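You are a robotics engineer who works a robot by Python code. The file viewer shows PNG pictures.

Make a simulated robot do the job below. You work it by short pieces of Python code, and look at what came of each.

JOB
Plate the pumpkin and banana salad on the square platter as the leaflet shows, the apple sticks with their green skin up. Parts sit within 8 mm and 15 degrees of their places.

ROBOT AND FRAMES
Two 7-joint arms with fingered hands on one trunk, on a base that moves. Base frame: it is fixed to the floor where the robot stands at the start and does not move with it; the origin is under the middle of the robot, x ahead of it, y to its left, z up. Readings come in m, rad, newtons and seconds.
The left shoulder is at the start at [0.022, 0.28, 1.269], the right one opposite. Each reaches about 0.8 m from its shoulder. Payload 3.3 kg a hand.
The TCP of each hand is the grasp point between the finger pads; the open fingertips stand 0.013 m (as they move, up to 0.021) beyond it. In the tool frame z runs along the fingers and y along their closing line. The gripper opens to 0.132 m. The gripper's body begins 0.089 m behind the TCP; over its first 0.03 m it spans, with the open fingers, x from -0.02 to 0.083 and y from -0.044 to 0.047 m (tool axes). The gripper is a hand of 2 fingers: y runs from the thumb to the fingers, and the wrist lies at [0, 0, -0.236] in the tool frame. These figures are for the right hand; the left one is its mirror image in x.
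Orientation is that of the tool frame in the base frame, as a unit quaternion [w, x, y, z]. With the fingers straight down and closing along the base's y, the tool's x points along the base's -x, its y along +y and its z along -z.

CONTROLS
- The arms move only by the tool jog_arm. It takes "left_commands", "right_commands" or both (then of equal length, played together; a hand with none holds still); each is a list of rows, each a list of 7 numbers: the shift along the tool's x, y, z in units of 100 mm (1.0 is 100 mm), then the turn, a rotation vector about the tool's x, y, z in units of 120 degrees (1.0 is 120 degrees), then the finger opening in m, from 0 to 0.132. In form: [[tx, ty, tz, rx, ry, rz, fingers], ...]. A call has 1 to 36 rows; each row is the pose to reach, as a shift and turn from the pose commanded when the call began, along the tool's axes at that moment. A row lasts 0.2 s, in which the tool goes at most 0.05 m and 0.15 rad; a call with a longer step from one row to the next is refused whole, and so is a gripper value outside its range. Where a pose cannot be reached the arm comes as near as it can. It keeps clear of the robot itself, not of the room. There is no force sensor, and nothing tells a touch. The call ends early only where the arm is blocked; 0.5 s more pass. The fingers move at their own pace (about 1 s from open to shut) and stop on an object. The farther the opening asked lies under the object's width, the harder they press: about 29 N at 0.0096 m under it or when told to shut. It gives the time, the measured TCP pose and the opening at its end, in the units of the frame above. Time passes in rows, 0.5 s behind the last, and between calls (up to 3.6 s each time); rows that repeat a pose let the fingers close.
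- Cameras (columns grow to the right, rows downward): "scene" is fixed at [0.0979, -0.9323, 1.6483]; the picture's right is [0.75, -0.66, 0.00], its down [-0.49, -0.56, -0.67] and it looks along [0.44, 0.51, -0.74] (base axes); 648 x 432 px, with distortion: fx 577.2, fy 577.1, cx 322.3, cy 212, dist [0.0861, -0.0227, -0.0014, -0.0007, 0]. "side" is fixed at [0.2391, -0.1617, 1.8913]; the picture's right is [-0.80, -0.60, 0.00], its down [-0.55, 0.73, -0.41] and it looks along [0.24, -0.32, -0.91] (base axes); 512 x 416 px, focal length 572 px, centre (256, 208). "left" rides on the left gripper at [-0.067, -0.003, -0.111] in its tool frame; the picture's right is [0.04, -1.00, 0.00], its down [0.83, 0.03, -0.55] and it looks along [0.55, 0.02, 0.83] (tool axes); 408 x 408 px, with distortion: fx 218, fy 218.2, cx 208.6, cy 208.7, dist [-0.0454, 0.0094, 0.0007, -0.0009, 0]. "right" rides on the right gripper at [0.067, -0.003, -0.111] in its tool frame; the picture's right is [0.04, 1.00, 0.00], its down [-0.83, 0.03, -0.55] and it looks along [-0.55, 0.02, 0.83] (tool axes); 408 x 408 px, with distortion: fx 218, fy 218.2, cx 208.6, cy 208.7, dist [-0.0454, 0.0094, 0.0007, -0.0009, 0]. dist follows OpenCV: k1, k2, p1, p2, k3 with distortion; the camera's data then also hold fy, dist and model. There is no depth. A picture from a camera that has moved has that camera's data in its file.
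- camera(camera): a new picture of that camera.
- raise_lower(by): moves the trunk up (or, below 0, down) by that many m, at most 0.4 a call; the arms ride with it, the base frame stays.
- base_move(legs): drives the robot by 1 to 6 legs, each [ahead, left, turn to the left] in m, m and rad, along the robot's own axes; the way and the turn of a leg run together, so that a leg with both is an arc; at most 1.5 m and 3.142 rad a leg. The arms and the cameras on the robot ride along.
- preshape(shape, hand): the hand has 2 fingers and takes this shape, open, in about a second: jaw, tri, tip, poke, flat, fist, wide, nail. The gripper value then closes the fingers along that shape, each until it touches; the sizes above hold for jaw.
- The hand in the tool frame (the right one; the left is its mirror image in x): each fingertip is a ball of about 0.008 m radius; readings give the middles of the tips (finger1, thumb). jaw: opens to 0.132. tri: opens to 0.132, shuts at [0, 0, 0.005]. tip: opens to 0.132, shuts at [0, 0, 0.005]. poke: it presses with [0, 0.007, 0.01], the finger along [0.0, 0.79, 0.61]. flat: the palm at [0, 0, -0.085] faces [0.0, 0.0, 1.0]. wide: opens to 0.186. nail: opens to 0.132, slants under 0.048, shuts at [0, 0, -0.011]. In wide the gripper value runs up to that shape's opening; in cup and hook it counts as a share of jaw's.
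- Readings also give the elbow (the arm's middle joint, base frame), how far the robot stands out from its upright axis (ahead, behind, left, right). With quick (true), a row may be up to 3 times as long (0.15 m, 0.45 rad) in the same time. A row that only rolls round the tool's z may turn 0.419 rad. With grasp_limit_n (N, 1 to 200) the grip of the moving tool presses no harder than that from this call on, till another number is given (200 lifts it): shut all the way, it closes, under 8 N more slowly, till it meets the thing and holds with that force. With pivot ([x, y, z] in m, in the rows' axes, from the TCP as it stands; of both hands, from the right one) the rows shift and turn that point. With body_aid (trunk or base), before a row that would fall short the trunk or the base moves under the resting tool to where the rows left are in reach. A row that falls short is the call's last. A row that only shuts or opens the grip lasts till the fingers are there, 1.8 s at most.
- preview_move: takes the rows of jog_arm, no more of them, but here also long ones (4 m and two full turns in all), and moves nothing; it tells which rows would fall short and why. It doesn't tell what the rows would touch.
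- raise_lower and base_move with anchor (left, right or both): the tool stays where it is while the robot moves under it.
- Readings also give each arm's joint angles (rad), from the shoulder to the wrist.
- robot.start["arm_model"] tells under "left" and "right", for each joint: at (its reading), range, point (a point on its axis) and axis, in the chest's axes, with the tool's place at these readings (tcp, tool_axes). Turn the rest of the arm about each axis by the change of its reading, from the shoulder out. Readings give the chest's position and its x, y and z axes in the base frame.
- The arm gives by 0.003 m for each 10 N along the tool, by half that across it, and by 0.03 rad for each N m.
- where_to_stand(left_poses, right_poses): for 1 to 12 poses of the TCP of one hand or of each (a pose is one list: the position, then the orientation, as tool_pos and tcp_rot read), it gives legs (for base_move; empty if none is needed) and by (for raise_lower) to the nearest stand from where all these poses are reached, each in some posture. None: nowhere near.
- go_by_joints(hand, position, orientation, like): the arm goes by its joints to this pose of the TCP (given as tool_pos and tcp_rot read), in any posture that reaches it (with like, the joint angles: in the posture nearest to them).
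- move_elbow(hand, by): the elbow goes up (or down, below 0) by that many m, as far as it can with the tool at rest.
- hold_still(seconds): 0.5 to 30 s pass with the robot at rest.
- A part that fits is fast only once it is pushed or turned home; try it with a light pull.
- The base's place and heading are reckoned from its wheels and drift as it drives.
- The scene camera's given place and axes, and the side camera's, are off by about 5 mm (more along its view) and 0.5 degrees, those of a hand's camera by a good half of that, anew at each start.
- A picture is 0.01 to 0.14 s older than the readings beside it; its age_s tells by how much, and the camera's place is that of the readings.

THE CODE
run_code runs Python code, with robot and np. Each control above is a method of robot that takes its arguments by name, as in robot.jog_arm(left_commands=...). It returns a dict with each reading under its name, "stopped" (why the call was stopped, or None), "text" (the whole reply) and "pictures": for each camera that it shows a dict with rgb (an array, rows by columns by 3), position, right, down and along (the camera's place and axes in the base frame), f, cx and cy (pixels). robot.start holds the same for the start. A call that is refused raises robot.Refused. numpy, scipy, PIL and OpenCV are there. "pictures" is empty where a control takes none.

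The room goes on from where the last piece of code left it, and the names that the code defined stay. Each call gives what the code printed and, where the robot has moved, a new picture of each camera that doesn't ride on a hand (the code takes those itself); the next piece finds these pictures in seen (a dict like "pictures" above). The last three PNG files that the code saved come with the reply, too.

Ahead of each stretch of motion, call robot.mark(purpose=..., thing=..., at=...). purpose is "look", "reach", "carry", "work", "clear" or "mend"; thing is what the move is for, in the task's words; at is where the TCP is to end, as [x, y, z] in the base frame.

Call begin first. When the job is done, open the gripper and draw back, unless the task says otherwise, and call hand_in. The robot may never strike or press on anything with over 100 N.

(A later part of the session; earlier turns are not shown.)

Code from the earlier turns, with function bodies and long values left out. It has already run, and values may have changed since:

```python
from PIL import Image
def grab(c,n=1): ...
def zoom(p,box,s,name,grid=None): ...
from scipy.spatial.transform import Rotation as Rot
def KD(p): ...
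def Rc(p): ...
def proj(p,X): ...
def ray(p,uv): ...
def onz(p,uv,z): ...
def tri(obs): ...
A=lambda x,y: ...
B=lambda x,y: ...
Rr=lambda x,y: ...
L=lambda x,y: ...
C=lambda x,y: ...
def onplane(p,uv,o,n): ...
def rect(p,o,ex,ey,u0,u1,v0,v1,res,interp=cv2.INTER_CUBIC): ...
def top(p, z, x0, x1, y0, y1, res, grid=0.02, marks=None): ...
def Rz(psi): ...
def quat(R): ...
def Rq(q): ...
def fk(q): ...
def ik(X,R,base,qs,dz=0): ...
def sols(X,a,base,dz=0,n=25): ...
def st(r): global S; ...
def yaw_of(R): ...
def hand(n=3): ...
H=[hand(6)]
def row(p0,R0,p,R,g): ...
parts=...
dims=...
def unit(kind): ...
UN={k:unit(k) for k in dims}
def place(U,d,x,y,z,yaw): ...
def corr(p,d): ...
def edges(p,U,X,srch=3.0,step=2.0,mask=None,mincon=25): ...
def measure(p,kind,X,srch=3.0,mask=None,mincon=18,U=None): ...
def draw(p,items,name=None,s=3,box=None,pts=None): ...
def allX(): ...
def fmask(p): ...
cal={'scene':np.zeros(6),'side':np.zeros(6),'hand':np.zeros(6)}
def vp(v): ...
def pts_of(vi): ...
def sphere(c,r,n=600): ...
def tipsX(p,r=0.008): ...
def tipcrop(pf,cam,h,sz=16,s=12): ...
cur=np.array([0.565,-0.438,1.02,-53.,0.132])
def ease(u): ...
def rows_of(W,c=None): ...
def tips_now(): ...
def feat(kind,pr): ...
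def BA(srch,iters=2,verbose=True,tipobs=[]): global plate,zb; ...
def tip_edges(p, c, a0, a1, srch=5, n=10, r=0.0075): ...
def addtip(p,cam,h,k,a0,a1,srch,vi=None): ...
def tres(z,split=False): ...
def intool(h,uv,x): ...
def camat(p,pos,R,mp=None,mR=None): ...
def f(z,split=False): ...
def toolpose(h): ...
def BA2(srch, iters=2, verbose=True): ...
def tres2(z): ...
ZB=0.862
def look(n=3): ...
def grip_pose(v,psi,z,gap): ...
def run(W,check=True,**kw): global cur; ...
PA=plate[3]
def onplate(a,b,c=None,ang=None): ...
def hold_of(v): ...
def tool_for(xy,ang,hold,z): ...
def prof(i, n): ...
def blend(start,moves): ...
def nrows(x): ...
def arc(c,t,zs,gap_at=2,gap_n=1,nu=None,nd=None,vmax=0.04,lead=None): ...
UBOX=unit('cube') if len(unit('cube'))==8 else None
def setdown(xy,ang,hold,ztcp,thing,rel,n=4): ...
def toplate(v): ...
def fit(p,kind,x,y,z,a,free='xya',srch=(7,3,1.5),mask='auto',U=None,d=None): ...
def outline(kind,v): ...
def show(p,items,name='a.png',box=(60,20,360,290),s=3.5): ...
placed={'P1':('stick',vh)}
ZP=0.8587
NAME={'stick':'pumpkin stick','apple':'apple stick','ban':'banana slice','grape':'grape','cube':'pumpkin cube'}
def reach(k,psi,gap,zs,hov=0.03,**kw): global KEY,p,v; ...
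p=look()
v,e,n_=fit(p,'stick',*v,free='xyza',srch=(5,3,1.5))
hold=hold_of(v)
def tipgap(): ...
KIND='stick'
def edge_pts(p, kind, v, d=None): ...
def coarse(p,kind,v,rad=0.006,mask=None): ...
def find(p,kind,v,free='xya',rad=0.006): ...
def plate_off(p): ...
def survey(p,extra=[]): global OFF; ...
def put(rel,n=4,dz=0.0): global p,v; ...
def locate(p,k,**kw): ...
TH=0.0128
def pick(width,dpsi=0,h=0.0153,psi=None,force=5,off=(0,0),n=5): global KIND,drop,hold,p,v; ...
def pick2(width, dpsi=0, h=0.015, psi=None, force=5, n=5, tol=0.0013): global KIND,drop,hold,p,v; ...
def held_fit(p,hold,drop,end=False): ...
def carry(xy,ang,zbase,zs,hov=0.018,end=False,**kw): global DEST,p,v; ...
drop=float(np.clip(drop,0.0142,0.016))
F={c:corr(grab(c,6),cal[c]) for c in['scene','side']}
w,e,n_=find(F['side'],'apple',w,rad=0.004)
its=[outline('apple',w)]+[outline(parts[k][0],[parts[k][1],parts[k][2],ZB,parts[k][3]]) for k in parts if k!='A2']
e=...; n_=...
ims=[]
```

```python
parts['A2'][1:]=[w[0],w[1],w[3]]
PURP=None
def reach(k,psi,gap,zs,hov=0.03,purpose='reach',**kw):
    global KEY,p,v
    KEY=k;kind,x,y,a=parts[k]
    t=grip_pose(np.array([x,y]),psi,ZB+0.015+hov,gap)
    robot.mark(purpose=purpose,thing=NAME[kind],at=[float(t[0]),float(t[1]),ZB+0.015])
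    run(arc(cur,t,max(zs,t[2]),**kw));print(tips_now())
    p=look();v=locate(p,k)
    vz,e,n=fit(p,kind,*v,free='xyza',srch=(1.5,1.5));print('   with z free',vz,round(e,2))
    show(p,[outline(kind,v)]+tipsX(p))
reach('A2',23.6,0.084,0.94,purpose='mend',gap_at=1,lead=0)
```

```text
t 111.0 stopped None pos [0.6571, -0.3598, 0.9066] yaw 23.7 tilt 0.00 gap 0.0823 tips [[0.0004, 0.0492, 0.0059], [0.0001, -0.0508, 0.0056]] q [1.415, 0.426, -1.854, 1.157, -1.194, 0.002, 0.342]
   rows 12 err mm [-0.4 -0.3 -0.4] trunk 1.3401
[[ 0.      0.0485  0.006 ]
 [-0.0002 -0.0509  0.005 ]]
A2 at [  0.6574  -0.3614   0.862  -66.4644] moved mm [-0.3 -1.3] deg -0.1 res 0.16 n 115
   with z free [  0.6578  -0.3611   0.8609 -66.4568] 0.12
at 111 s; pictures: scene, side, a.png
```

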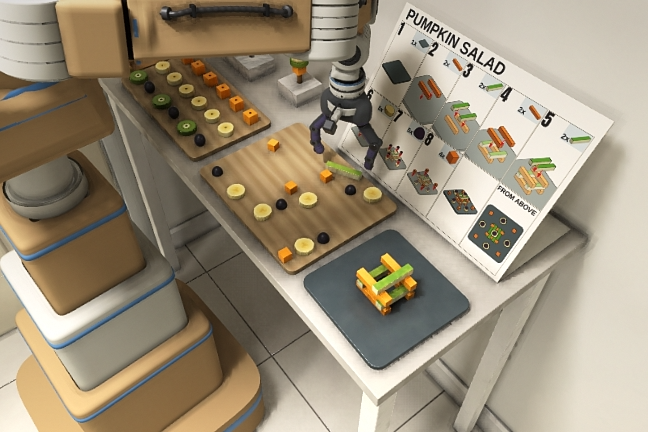

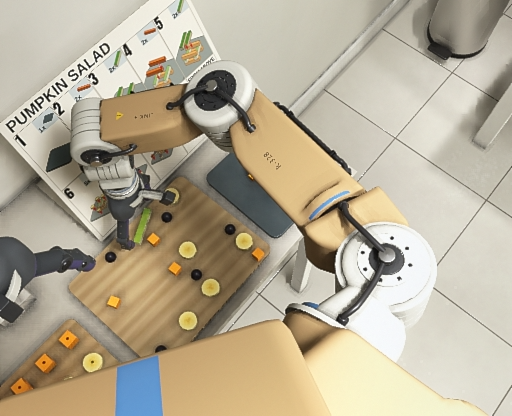

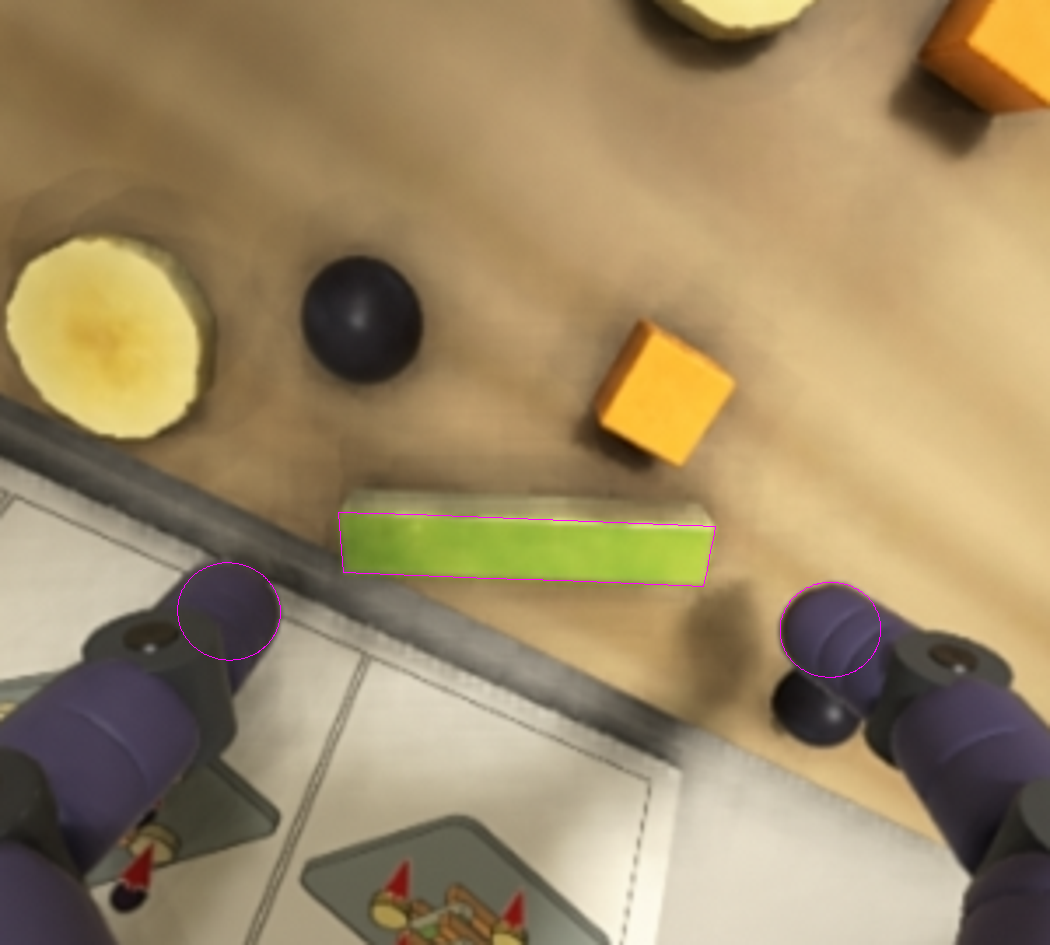

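```python
def pick2(width,dpsi=0,h=0.014,psi=None,force=6,n=5,tol=0.0015,purpose='reach',rows=6,end=False,xb=-0.0008,hmax=None):
    global p,v,hold,drop,KIND
    kind=KIND=parts[KEY][0]
    vz,e,_=fit(p,kind,*v,free='xyza',srch=(1.5,1.5))
    if abs(vz[2]-ZB)>0.003: vz=v
    psi=(vz[3]+dpsi) if psi is None else psi
    g=grip_pose(vz,psi,cur[2]-(p['tcp'][2]-vz[2]-h),cur[4]);g[:2]+=Rz(psi)[:2,0]*xb;d=g-cur
    robot.mark(purpose=purpose,thing=NAME[kind],at=[float(a) for a in g[:3]])
    run(blend(cur,[(0,3,d*[1,1,0,1,0]),(0,n,d*[0,0,1,0,0])]))
    p=look();v,e,n_=find(p,kind,np.array([vz[0],vz[1],p['tcp'][2]-h,vz[3]]),free='xyza',rad=0.004)
    hd=hold_of(v);dr=p['tcp'][2]-v[2];print('before shutting',hd*[1000,1000,1],'drop %.4f res %.2f n %d'%(dr,e,n_))
    assert abs(hd[0])<0.005 and n_>12
    w=cur*[1,1,1,1,0]
    if abs(hd[0])>tol: w[:2]+=Rz(cur[3])[:2,0]*hd[0]
    if dr>(hmax or h+0.0012): w[2]-=min(dr-h,0.002)
    run([w]*rows,grasp_limit_n=force)
    for i in range(2):
        if tipgap()<width-0.002: break
        st(robot.hold_still(seconds=0.6))
    p=look()
    if end: v,e,n_=held_fit(p,hold_of(v),dr+min(0,w[2]-g[2]),True)
    else: v,e,n_=find(p,kind,v,free='xyza',rad=0.006)
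    hold=hold_of(v);drop=p['tcp'][2]-v[2];print('hold',hold*[1000,1000,1],'drop %.4f res %.2f n %d'%(drop,e,n_),'tipgap %.4f'%tipgap())
    show(p,[outline(kind,v)]+tipsX(p),'b.png',(110,140,320,260),6)
pick2(0.0717,dpsi=90,h=0.0138,purpose='mend',end=True)
```

```text
t 112.3 stopped None pos [0.6587, -0.3606, 0.8757] yaw 23.5 tilt 0.26 gap 0.0824 tips [[-0.0002, 0.0496, 0.0052], [0.0001, -0.0508, 0.0056]] q [1.351, 0.386, -1.88, 1.051, -1.127, 0.007, 0.288]
   rows 5 err mm [ 0.4 -0.4  0.7] trunk 1.3401
before shutting [  0.3605  -1.2088 -90.1681] drop 0.0160 res 0.09 n 105
t 113.9 stopped None pos [0.6587, -0.3599, 0.876] yaw 23.7 tilt 0.26 gap 0.0675 tips [[-0.0004, 0.0431, 0.0054], [0.0007, -0.0429, 0.0046]] q [1.347, 0.384, -1.88, 1.045, -1.122, 0.007, 0.284]
   rows 6 err mm [0.4 0.3 3. ] trunk 1.3399
hold [  1.229    0.265  -89.9323] drop 0.0140 res 0.12 n 85 tipgap 0.0687
at 114 s; pictures: scene, side, b.png
```

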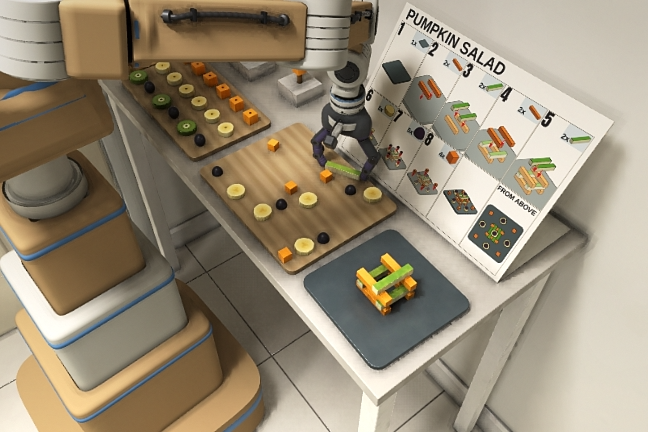

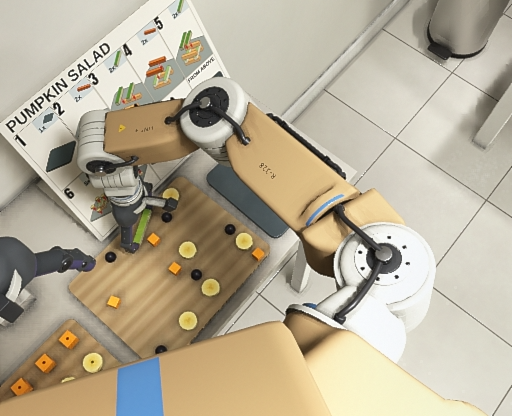

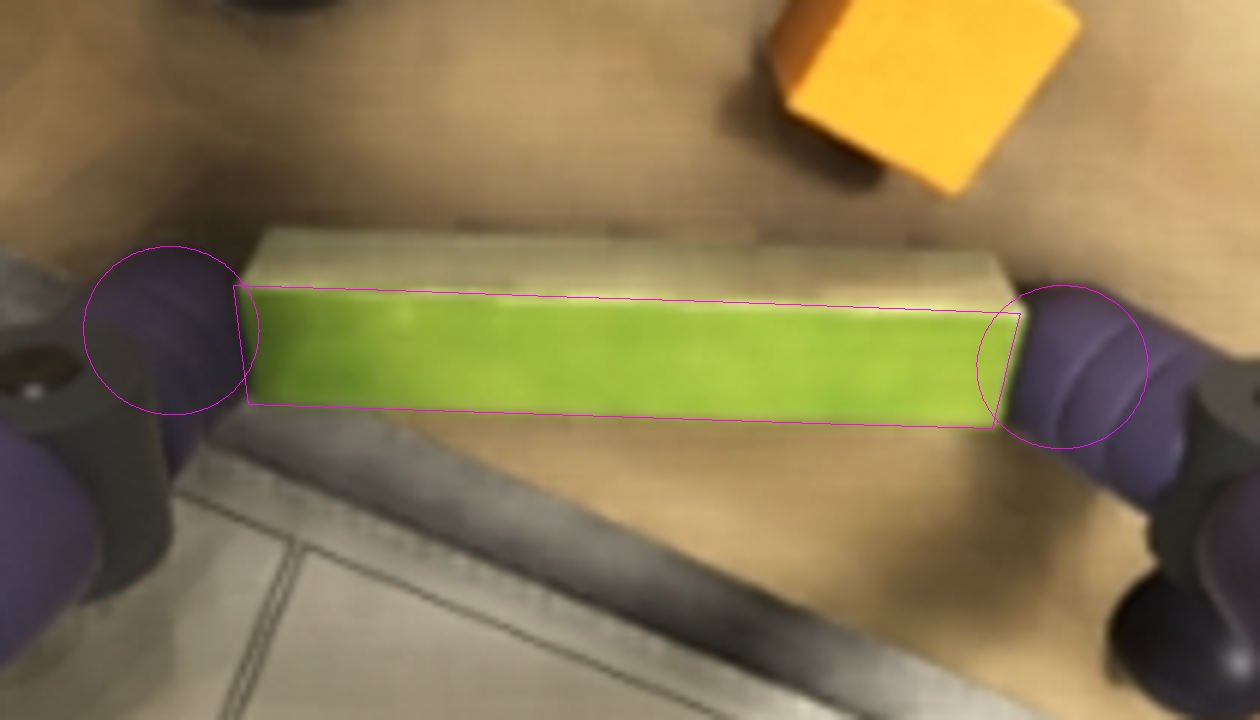

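```python
t=tool_for(onplate(0.0004,0.0117),PA,hold,ZP+3*TH+0.015)
robot.mark(purpose='carry',thing='apple stick',at=[float(a) for a in t[:3]])
run([cur+[0,0,dz_,0,0] for dz_ in(0.001,0.0025,0.004,0.006,0.010,0.016,0.022,0.026)]);print(tipgap())
p=look();v,e,n_=fit(p,'apple',*(cur[:2]+Rz(cur[3])[:2,:2]@hold[:2]),p['tcp'][2]-0.015,cur[3]+hold[2],free='xyza',mask=None,srch=(2,1.5,1.5));print(hold_of(v),p['tcp'][2]-v[2],e,n_)
show(p,[place(UBOX,dims['apple'],*v)]+tipsX(p),'b.png',(110,140,320,260),6)
```

```text
t 116.0 stopped None pos [0.6594, -0.3596, 0.8988] yaw 23.7 tilt 0.11 gap 0.067 tips [[-0.0004, 0.0431, 0.0054], [0.0001, -0.0415, 0.0043]] q [1.415, 0.414, -1.899, 1.141, -1.154, 0.023, 0.346]
   rows 8 err mm [ 1.1  0.6 -0.2] trunk 1.3413
0.06777142947973436
[  0.0002   0.0012 -89.6545] 0.01594567540589642 0.12079057915702611 116
at 116 s; pictures: scene, side, b.png
```

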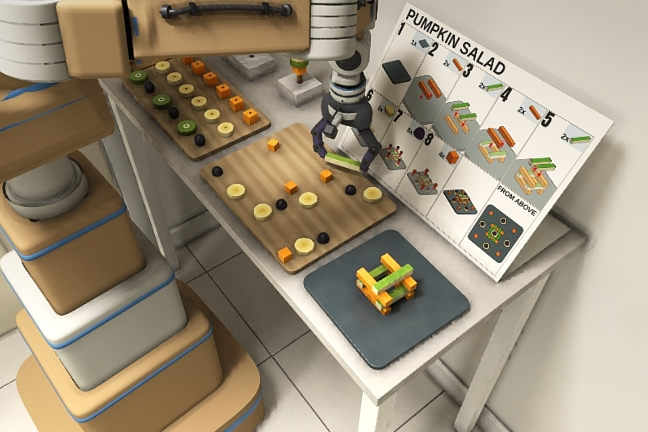

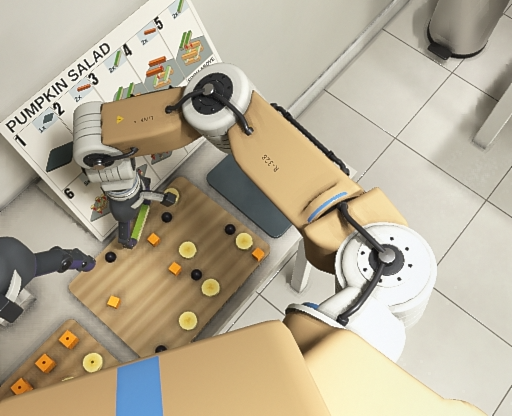

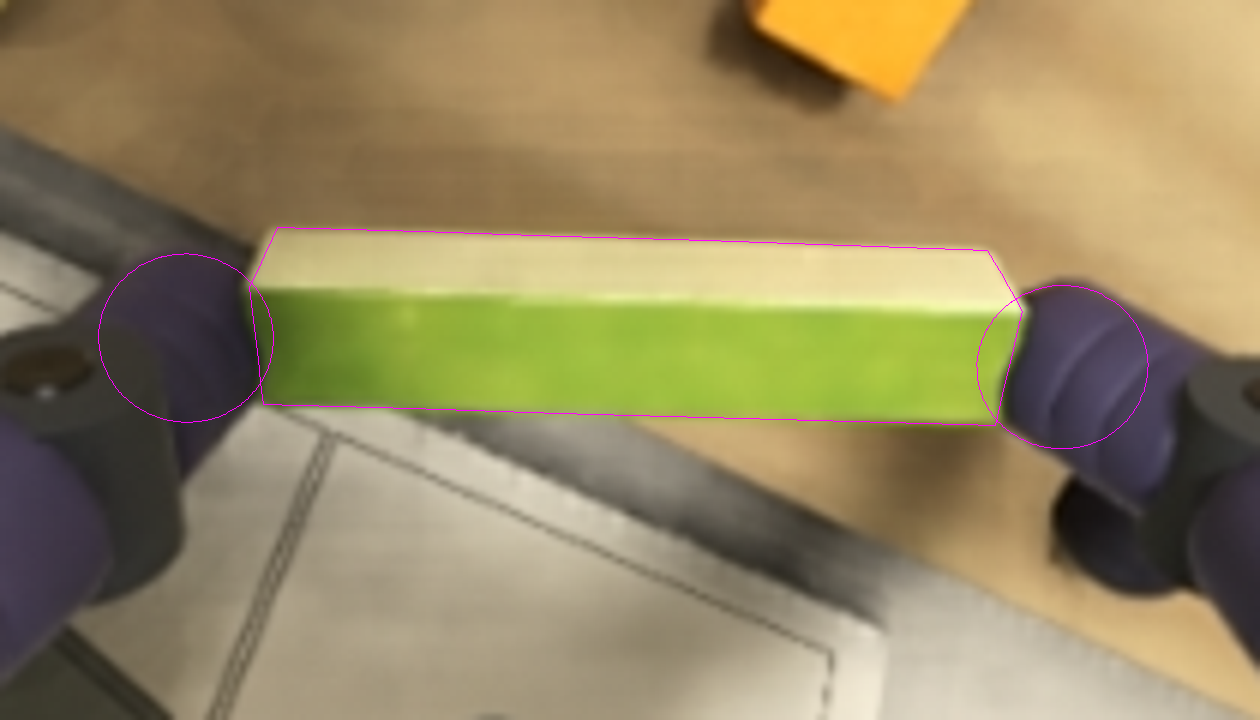

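```python
hold=hold_of(v);drop=p['tcp'][2]-v[2]
YAWMAX=7.0
carry(onplate(0.0004,0.0117),PA,ZP+3*TH,0.948,hov=0.020,end=True,nu=5,lead=0,vmax=0.03)
YAWMAX=8.45
```

```text
t 119.1 stopped None pos [0.5282, -0.5929, 0.9336] yaw 83.9 tilt 0.41 gap 0.0669 tips [[-0.0004, 0.0431, 0.0054], [0.0001, -0.0415, 0.0043]] q [1.644, 1.22, -2.107, 1.63, -1.105, -0.005, -1.061]
   rows 14 err mm [ 0.2 -1.2  0.6] trunk 1.3388
hold now [  0.1749   1.0233 -89.4988] drop 0.0159 res 0.13 n 70
platter off mm [ 1.9  0.  -1.8] 0.04 [ 6 20 30  0] by readings [ 0.6  0.4 -0.3]
   P1 [25.7  0.4  0.  90.1] 0.17 36
   P4 [-27.4   0.7   0.   90. ] 0.1 35
   P3 [24.4 -0.4 25.6 89.8] 0.63 49
   P2 [-25.6  -2.2  25.6 -89.6] 0.29 37
   A4 [  1.2 -11.4  38.4   0.1] 0.15 115
at 119 s; pictures: scene, side, a.png, b.png
```

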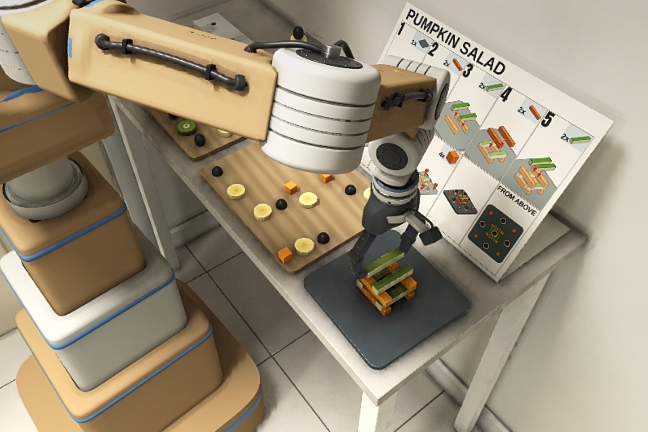

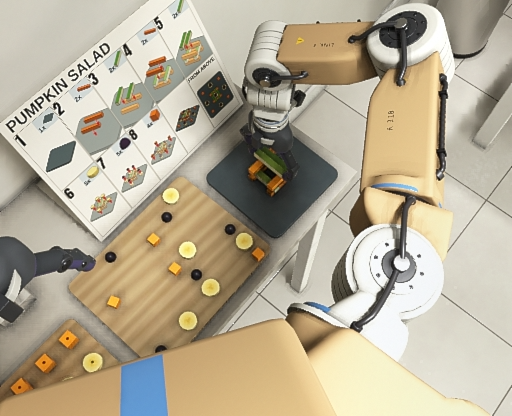

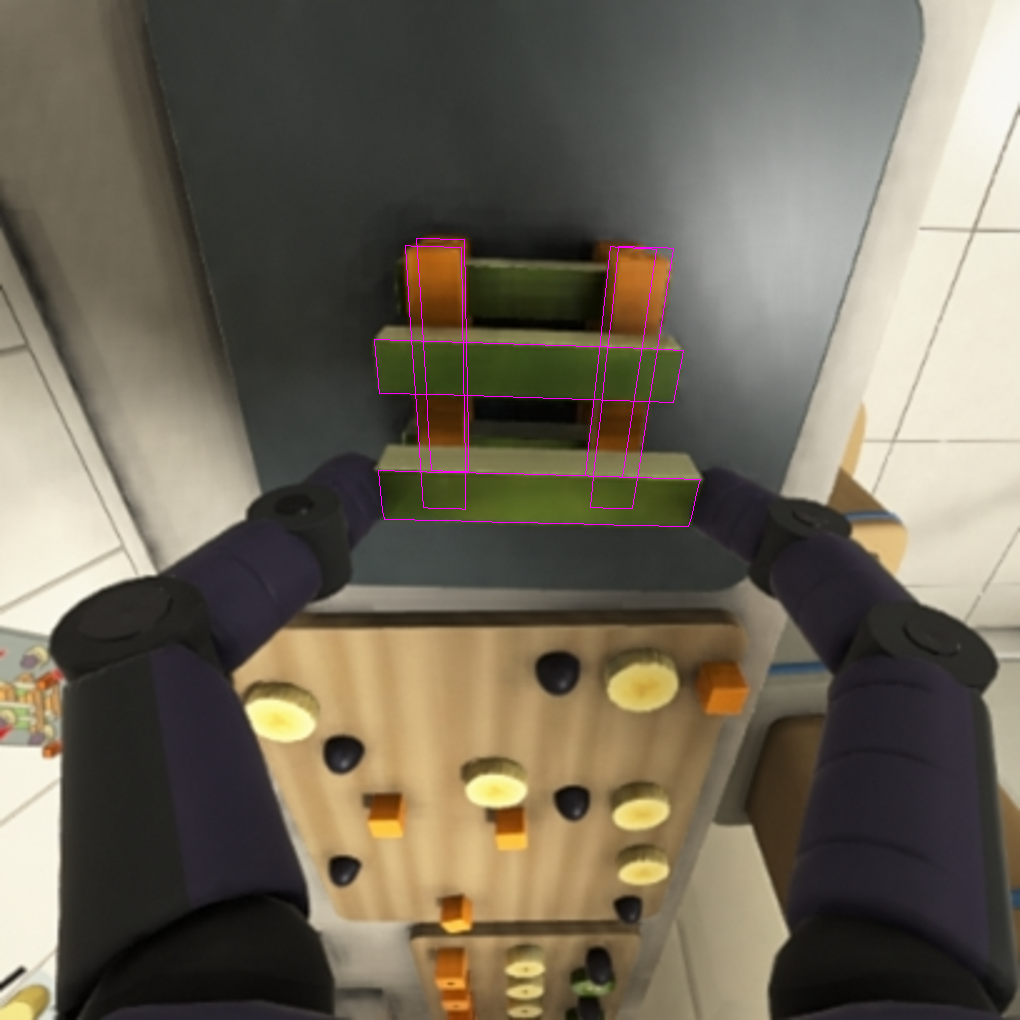

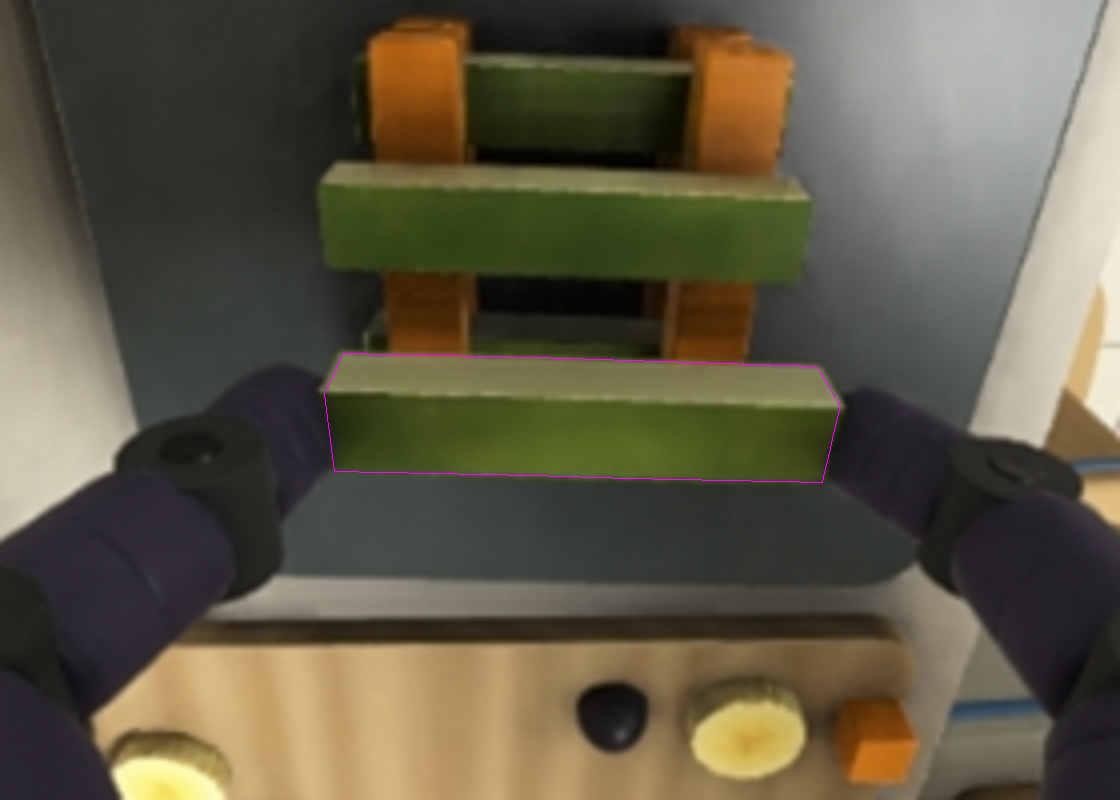

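```python
OFF[2]=-0.0008
put(0.090,dz=0.0003)
ZB=0.8612
reach('b3',84.25,0.045,0.955,gap_at=5)
```

```text
correction mm [  1.8  -0.  -20.8] -0.2
t 120.4 stopped None pos [0.5304, -0.592, 0.9118] yaw 83.8 tilt 0.11 gap 0.0669 tips [[-0.0004, 0.0431, 0.0054], [0.0001, -0.0415, 0.0043]] q [1.569, 1.194, -2.114, 1.581, -1.019, -0.009, -1.079]
   rows 4 err mm [ 0.6 -0.3 -0.4] trunk 1.3404
t 125.5 stopped None pos [0.5304, -0.592, 0.9114] yaw 83.8 tilt 0.26 gap 0.086 tips [[0.0, 0.0529, 0.0051], [0.0002, -0.0545, 0.0044]] q [1.569, 1.196, -2.114, 1.585, -1.019, -0.012, -1.077]
   rows 1 err mm [ 0.6 -0.3 -0.8] trunk 1.3403
tipgap 0.0903
platter off mm [ 0.8  0.9 -0.4] 0.23 [ 7 32 27  0] by readings [ 0.9 -0.3  0.3]
   P1 [26.8  2.8  0.  89.8] 0.11 27
   P4 [-27.4   1.2   0.   89.5] 0.14 22
   A1 [ 4.2 24.4 12.8 -0.4] 0.11 51
   P3 [25.5  2.1 25.6 90.2] 0.16 36
   P2 [-25.3   1.4  25.6 -89.9] 0.35 52
   A4 [  2.7 -10.6  38.4  -0.2] 0.17 108
   A2 [ 1.7 10.8 38.4 -0.4] 0.15 116
t 128.5 stopped None pos [0.5564, -0.3751, 0.9052] yaw 84.3 tilt 0.26 gap 0.0453 tips [[0.0, 0.0302, 0.0049], [0.0004, -0.0307, 0.0053]] q [1.501, 0.668, -2.03, 1.792, -1.091, -0.168, -0.374]
   rows 13 err mm [ 0.3 -0.2 -1. ] trunk 1.3396
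[[ 0.0001  0.0302  0.0052]
 [-0.0001 -0.0311  0.0052]]
b3 at [ 0.5577 -0.375   0.8612  7.7374] moved mm [0.9 0. ] deg 0.0 res 0.27 n 71
   with z free [ 0.5577 -0.3754  0.862   7.7374] 0.29
at 129 s; pictures: scene, side, c.png, a.png
```

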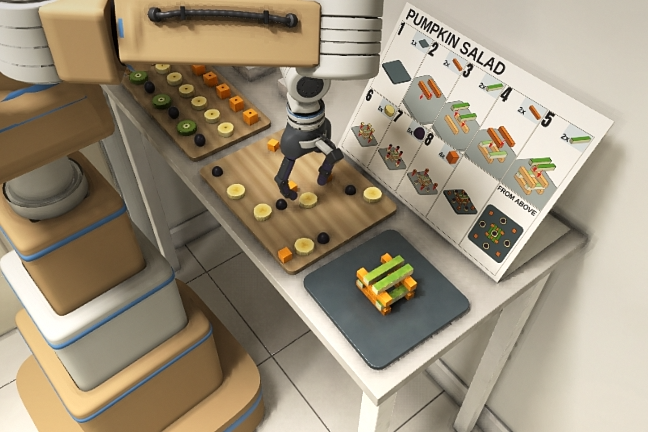

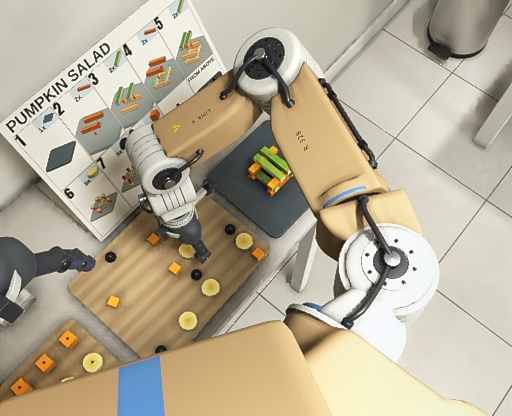

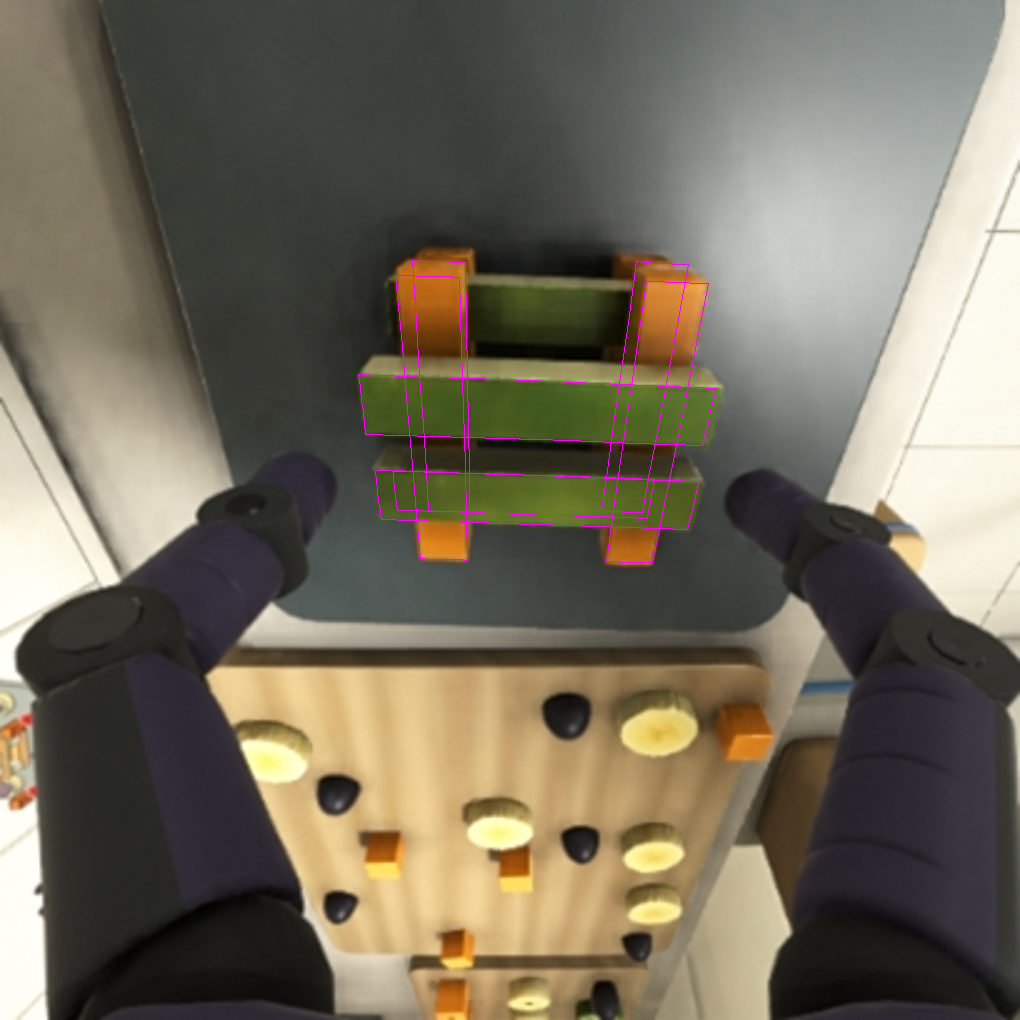

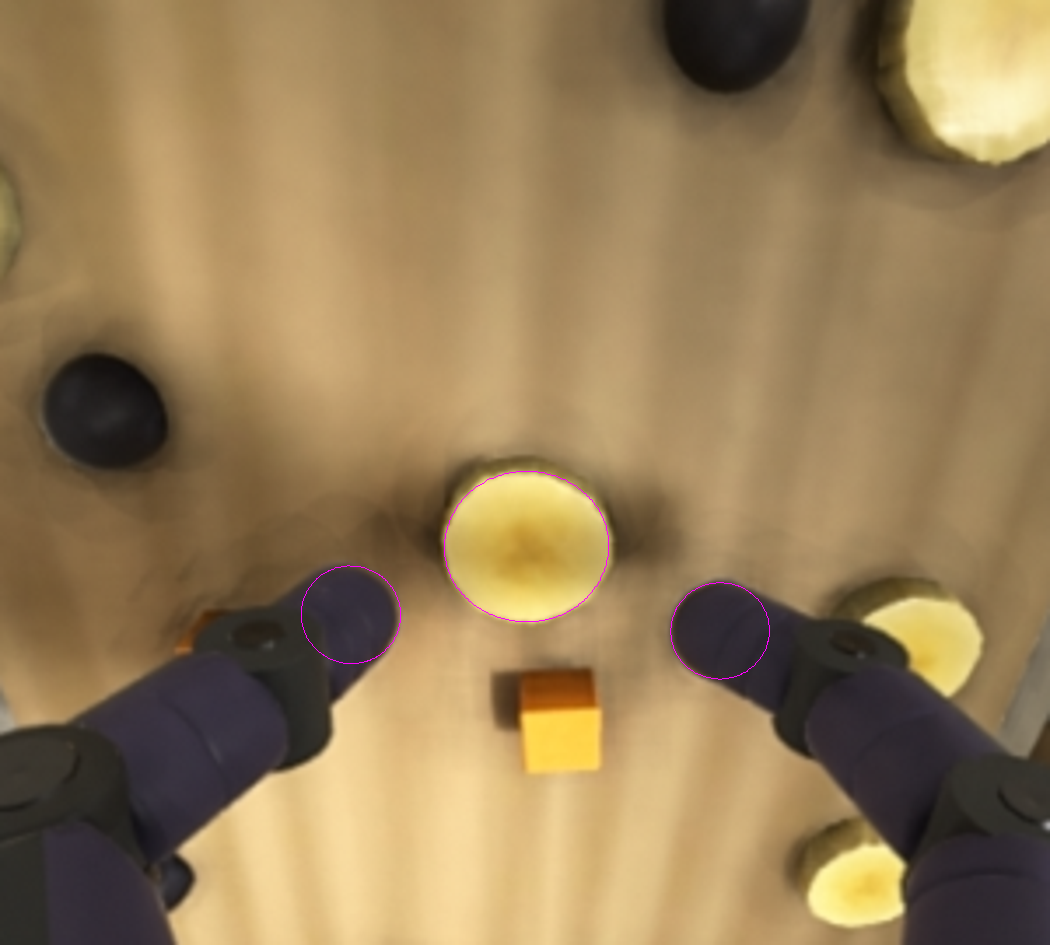

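```python
def pick3(width,h=0.0146,psi=None,force=5,n=5,rows=5,dpsi=None):
    global p,v,hold,drop,KIND
    kind=KIND=parts[KEY][0]
    psi=(v[3]+dpsi) if dpsi is not None else cur[3] if psi is None else psi
    g=grip_pose(v,psi,cur[2]-(p['tcp'][2]-ZB-h),cur[4]);d=g-cur
    robot.mark(purpose='reach',thing=NAME[kind],at=[float(a) for a in g[:3]])
    W=blend(cur,[(0,3,d*[1,1,0,1,0]),(0,n,d*[0,0,1,0,0])]);W=np.vstack([W]+[W[-1]*[1,1,1,1,0]]*rows)
    run(W,grasp_limit_n=force)
    for i in range(2):
        if tipgap()<width-0.002: break
        st(robot.hold_still(seconds=0.6))
    p=look()
    if kind!='cube': v[3]=cur[3]
    v,e,n_=find(p,kind,np.array([v[0],v[1],ZB,v[3]]),free='xya',rad=0.007)
    hold=hold_of(v);drop=p['tcp'][2]-v[2];vz,_,_=fit(p,kind,*v,free='xyza',srch=(1.5,1.5))
    print('hold',hold*[1000,1000,1],'drop %.4f (by size %.4f) res %.2f n %d'%(drop,p['tcp'][2]-vz[2],e,n_),'tipgap %.4f'%tipgap(),tips_now().ravel())
    show(p,[outline(kind,v)]+tipsX(p),'b.png',(130,130,300,260),6)
pick3(0.0323)
```

```text
t 131.5 stopped None pos [0.5577, -0.3752, 0.8789] yaw 84.4 tilt 0.11 gap 0.0295 tips [[0.0002, 0.0213, 0.0047], [-0.0002, -0.0219, 0.0041]] q [1.431, 0.642, -2.044, 1.71, -1.031, -0.192, -0.428]
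   rows 10 err mm [ 0.7 -0.3  2.5] trunk 1.3396
hold [-0.4538 -0.8569  0.    ] drop 0.0162 (by size 0.0166) res 0.22 n 33 tipgap 0.0278 [ 0.0003  0.0221  0.0054 -0.0002 -0.0221  0.0044]
at 132 s; pictures: scene, side, b.png
```

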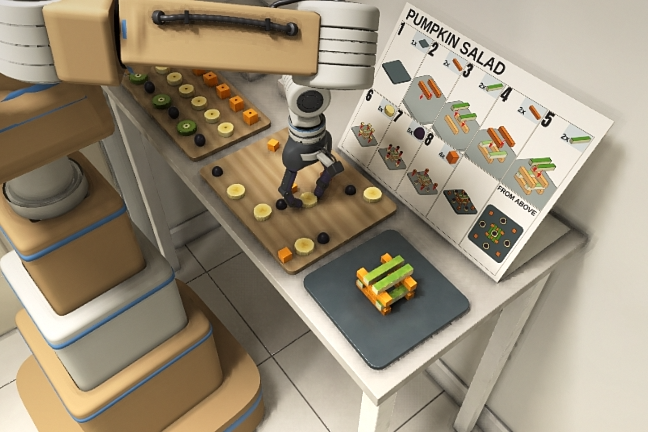

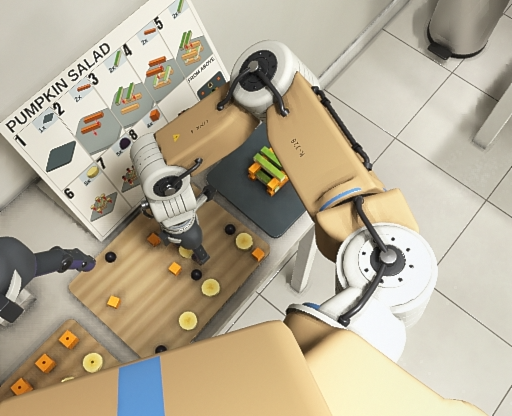

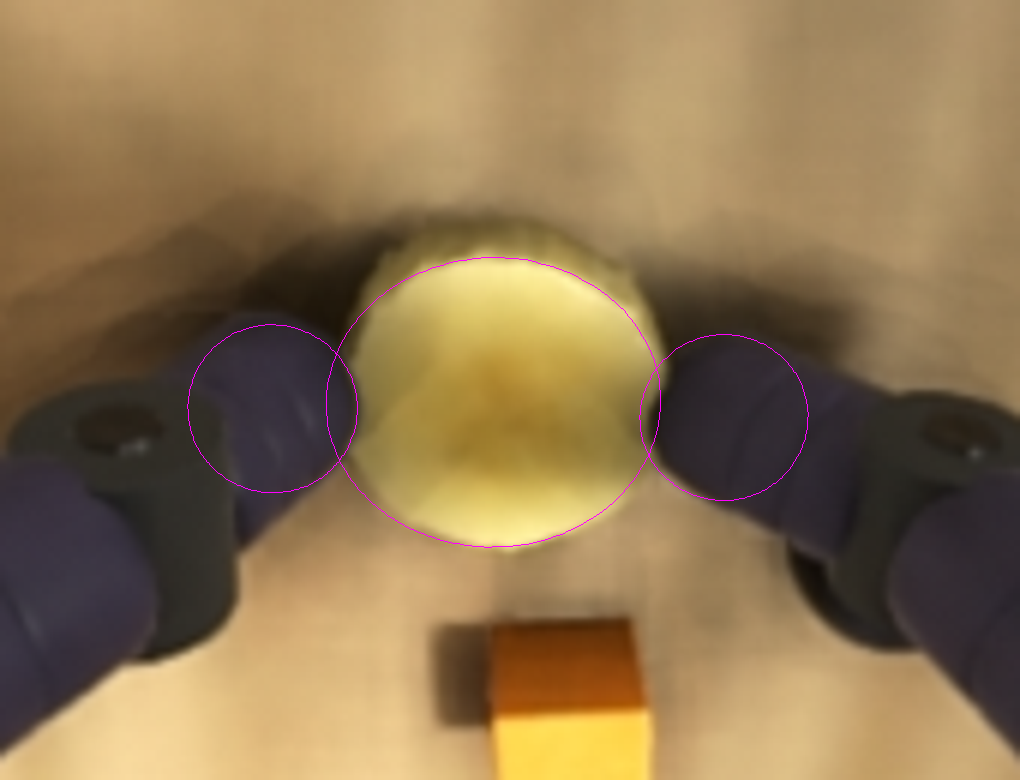

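```python
BT=0.0108;RB=0.0723
def lift(dest_xyz,steps=(0.001,0.003,0.006,0.011,0.017,0.022)):
    global p,v,hold,drop
    robot.mark(purpose='carry',thing=NAME[KIND],at=[float(a) for a in dest_xyz])
    run([cur+[0,0,dz_,0,0] for dz_ in steps]);print('tipgap',tipgap())
    p=look();v,e,n_=find(p,KIND,np.r_[cur[:2]+Rz(cur[3])[:2,:2]@hold[:2],p['tcp'][2]-drop,cur[3]+hold[2]],rad=0.003);vz,_,_=fit(p,KIND,*v,free='xyza',srch=(1.5,1.5))
    print(hold_of(v)*[1000,1000,1],'by size',p['tcp'][2]-vz[2],e,n_)
    show(p,[outline(KIND,v)]+tipsX(p),'b.png',(130,130,300,260),6)
lift(np.r_[onplate(0,-RB),ZP+drop])
zoom(grab('scene',3),(260,140,360,230),9,'a.png')
```

```text
t 133.4 stopped None pos [0.5587, -0.3752, 0.8989] yaw 84.3 tilt 0.16 gap 0.0295 tips [[0.0002, 0.0213, 0.0047], [-0.0002, -0.0219, 0.0041]] q [1.48, 0.663, -2.025, 1.77, -1.082, -0.176, -0.391]
   rows 6 err mm [ 1.7 -0.3  0.5] trunk 1.3396
tipgap 0.027779367049488354
[-0.5011 -0.7734  0.    ] by size 0.016532032825171683 0.18350405111928933 33
at 133 s; pictures: scene, side, b.png, a.png
```

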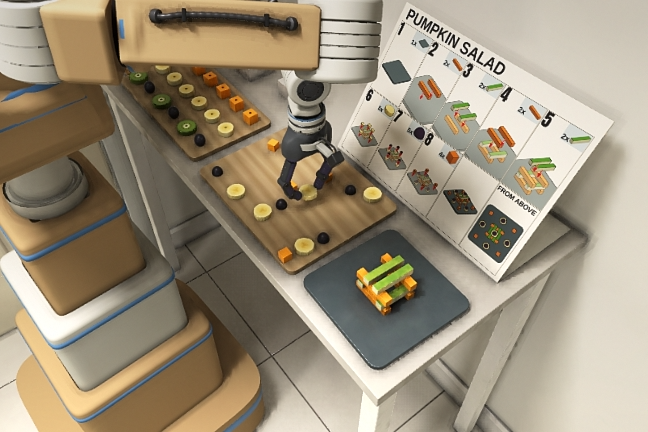

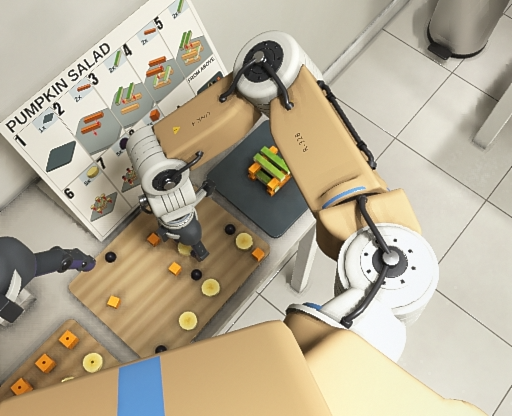

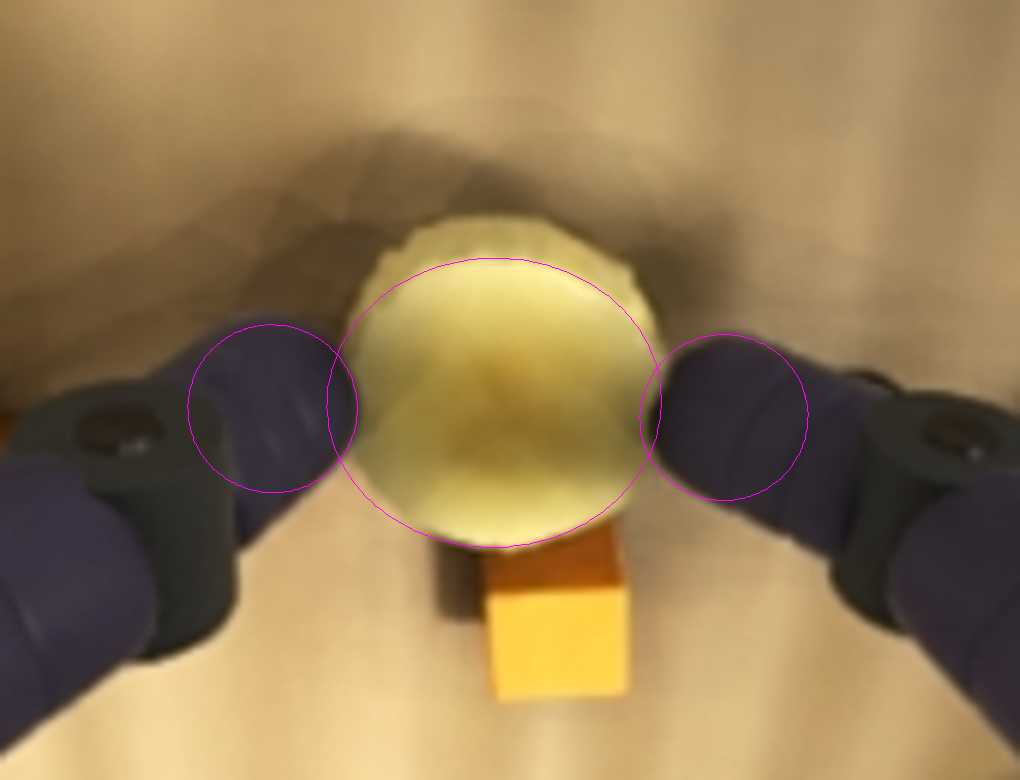

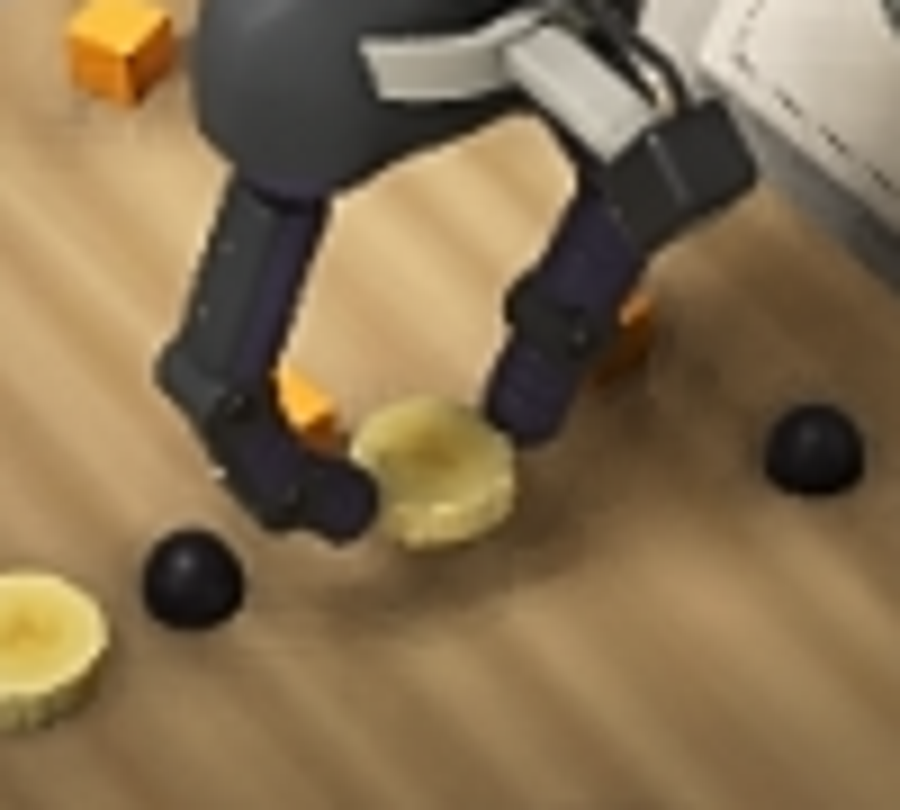

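```python
from scipy.spatial import cKDTree
def cloud(kind,v):
    if kind in('stick','apple','cube'):
        nx=25 if kind!='cube' else 7
        U=np.array([[a,b,c] for a in np.linspace(-.5,.5,nx) for b in np.linspace(-.5,.5,5) for c in np.linspace(0,1,5)])
    elif kind=='ban': U=np.vstack([UN['ban']*[r_,r_,c] for r_ in(.3,.7,1) for c in(0,.5,1)])
    else: U=UN['grape'][::3]
    return place(U,dims[kind],*v)
def clearance(W,held=None,skip=()):
    obs={k:cloud(kind,w) for k,(kind,w) in placed.items() if k not in skip}
    obs.update({k:cloud(q[0],[q[1],q[2],ZB,q[3]]) for k,q in parts.items() if k not in skip and k!=held})
    names=np.concatenate([[k]*len(X) for k,X in obs.items()]);T=cKDTree(np.vstack(list(obs.values())))
    Wp=np.vstack([cur,W]);best=(9,);tg=max(cur[4],tipgap())
    for i in range(1,len(Wp)):
        for s_ in(.34,.67,1):
            w=Wp[i-1]+(Wp[i]-Wp[i-1])*s_;gp=tg if held else w[4];y=gp/2+0.008;R_=Rz(w[3])
            sp=[([0,sg*y,0.006],0.009) for sg in(1,-1)]+[([0,y+0.007,-0.004],0.009),([0,-y-0.005,-0.006],0.009),([0,y+0.013,-0.0135],0.011),([0,-y-0.009,-0.017],0.011),([0,0.043+y*.2,-0.048],0.015),([0,-0.05-y*.1,-0.048],0.015),([0.067,0,-0.111],0.025)]
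            C_=w[:3]+np.array([c for c,_ in sp])@R_.T;dd,ii=T.query(C_);dd=dd-[r_ for _,r_ in sp];j=dd.argmin()
            if dd[j]<best[0]: best=(dd[j],i,str(names[ii[j]]),'hand')
            if held:
                X=cloud(KIND,np.r_[w[:2]+R_[:2,:2]@hold[:2],w[2]-drop,w[3]+hold[2]]);dd,ii=T.query(X);j=dd.argmin()
                if dd[j]<best[0]: best=(dd[j],i,str(names[ii[j]]),'part')
    return best
def arc(c,t,zs,gap_at=2,gap_n=1,nu=None,nd=None,vmax=0.04,lead=None,late=0,soft=False):
    d=t-c;up=zs-c[2];dn=t[2]-zs;mv=[];t0=0
    if soft: mv.append((0,4,[0,0,0.005,0,0]));up-=0.005;t0=2
    nu=nu or int(np.clip(np.ceil(up/0.014),3,6));nd=nd or int(np.clip(np.ceil(-dn/0.011),3,6))
    n=max(4,nrows(max(np.linalg.norm(d[:2])/vmax,abs(d[3])/YAWMAX)))
    a=t0+(lead if lead is not None else int(np.ceil(nu/2)))
    mv+=[(t0,nu,[0,0,up,0,0]),(a,n,[d[0],d[1],0,d[3],0])]
    if abs(dn)>1e-6: mv.append((max(t0+nu,a+n-int(np.ceil(nd*0.6))+late),nd,[0,0,dn,0,0]))
    if abs(d[4])>1e-9: mv.append((gap_at,gap_n,[0,0,0,0,d[4]]))
    return blend(c,mv)
def safe_arc(t,zs,held=None,skip=(),need=0.011,**kw):
    out=[]
    for late,dl in((0,0),(1,0),(0,1),(1,1),(2,0),(2,1),(2,2),(3,2)):
        k2=dict(kw)
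        if dl: k2['lead']=(kw.get('lead') if kw.get('lead') is not None else 2)+dl
        W=arc(cur,t,max(zs,t[2]),late=late,**k2);c=clearance(W,held,skip);out.append((c,W))
        if c[0]>=need: break
    c,W=max(out,key=lambda a:a[0][0]) if out[-1][0][0]<need else out[-1]
    if c[0]<need: c,W=[a for a in out if a[0][0]>c[0]-0.0007][0]
    print('path clearance mm %.1f'%(c[0]*1000),c[1:],'of',len(W));assert c[0]>0.003
    return W
def carry(xy,ang,zbase,zs,hov=0.018,**kw):
    global p,v,DEST
    DEST=(np.array(xy),ang,zbase)
    t=tool_for(xy,ang,hold,zbase+drop+hov)
    W=safe_arc(t,zs,held=KEY,**kw)
    robot.mark(purpose='carry',thing=NAME[KIND],at=[float(t[0]),float(t[1]),float(zbase+drop)])
    run(W)
    p=look();v,e,n_=fit(p,KIND,*(cur[:2]+Rz(cur[3])[:2,:2]@hold[:2]),p['tcp'][2]-drop,cur[3]+hold[2],free='xya',srch=(2,1.5,1.5))
    if KIND=='grape': v=np.r_[cur[:2]+Rz(cur[3])[:2,:2]@hold[:2],p['tcp'][2]-drop,cur[3]+hold[2]] if n_<10 else v
    print('hold now',hold_of(v)*[1000,1000,1],'drop %.4f res %.2f n %d'%(p['tcp'][2]-v[2],e,n_),'tipgap %.4f'%tipgap())
    survey(p,[outline(KIND,v)])
    show(p,[outline(KIND,v)]+tipsX(p),'b.png',(130,130,300,260),6)
def reach(k,psi,gap,zs,hov=0.03,purpose='reach',**kw):
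    global KEY,p,v
    last=KEY;KEY=k;kind,x,y,a=parts[k]
    t=grip_pose(np.array([x,y]),psi,ZB+0.015+hov,gap)
    W=safe_arc(t,zs,need=0.005,**kw)
    robot.mark(purpose=purpose,thing=NAME[kind],at=[float(t[0]),float(t[1]),ZB+0.015])
    run(W);print(tips_now().ravel())
    p=look();v=locate(p,k)
    vz,e,n=fit(p,kind,*v,free='xyza',srch=(1.5,1.5));print('   with z free',vz,round(e,2))
    show(p,[outline(kind,v)]+tipsX(p))
def survey(p,extra=[],only=None):
    global OFF
    z,e,cnt=plate_off(p);h=p['raw'];rd=cur[:3]-h['est'][0];rd[2]=p['tcp'][2]-h['est'][0][2]
    print('platter off mm',(z*1000).round(1),e,cnt,'by readings',(rd*1000).round(1))
    OFF=rd.copy();OFF[2]-=0.0004
    if len(cnt):
        t=np.radians(PA);ea=np.array([np.cos(t),np.sin(t),0]);eb=np.array([-np.sin(t),np.cos(t),0])
        if cnt[0]+cnt[2]>8: OFF+=ea*np.clip((z-OFF)@ea,-.002,.002)
        if cnt[1]+cnt[3]>8: OFF+=eb*np.clip((z-OFF)@eb,-.002,.002)
        if cnt[0]>6 and cnt[2]>6 or cnt[1]>6 and cnt[3]>6: OFF[2]=0.5*(OFF[2]+z[2])
    it=list(extra)
    for k,(kind,w) in placed.items():
        if k in('P1','P4','A1','A3','P2','P3'): continue
        X=outline(kind,w);cz=(X-p['position'])@Rc(p).T
        if (cz[:,2]<0.02).any() or (np.hypot(cz[:,0],cz[:,1])/cz[:,2]).max()>1.5: continue
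        w2,e3,n3=find(p,kind,w+np.r_[OFF,0],rad=0.004)
        if n3>20: print('  ',k,toplate(w2-np.r_[OFF,0]),round(e3,2),n3);it.append(outline(kind,w2))
    draw(p,it,'a.png',2.5)
drop=0.0164
carry(onplate(0,-RB),PA+90,ZP,0.945,lead=0)
```

```text
path clearance mm 17.5 (10, 'A4', 'part') of 14
t 137.2 stopped None pos [0.5171, -0.675, 0.8929] yaw 84.4 tilt 0.11 gap 0.0294 tips [[0.0002, 0.0213, 0.0047], [-0.0002, -0.0219, 0.0041]] q [1.489, 1.22, -2.142, 1.271, -0.932, 0.147, -1.363]
   rows 14 err mm [-0.5  0.7 -0.2] trunk 1.3401
hold now [-0.5808  1.0365  0.    ] drop 0.0164 res 0.12 n 13 tipgap 0.0278
platter off mm [ 4.4 -1.5 -5.9] 0.14 [ 9 27  0  8] by readings [ 0.8 -0.8  0.2]
   A4 [-2.9 -3.5 38.4  0.1] 0.45 104
at 137 s; pictures: scene, side, a.png, b.png
```

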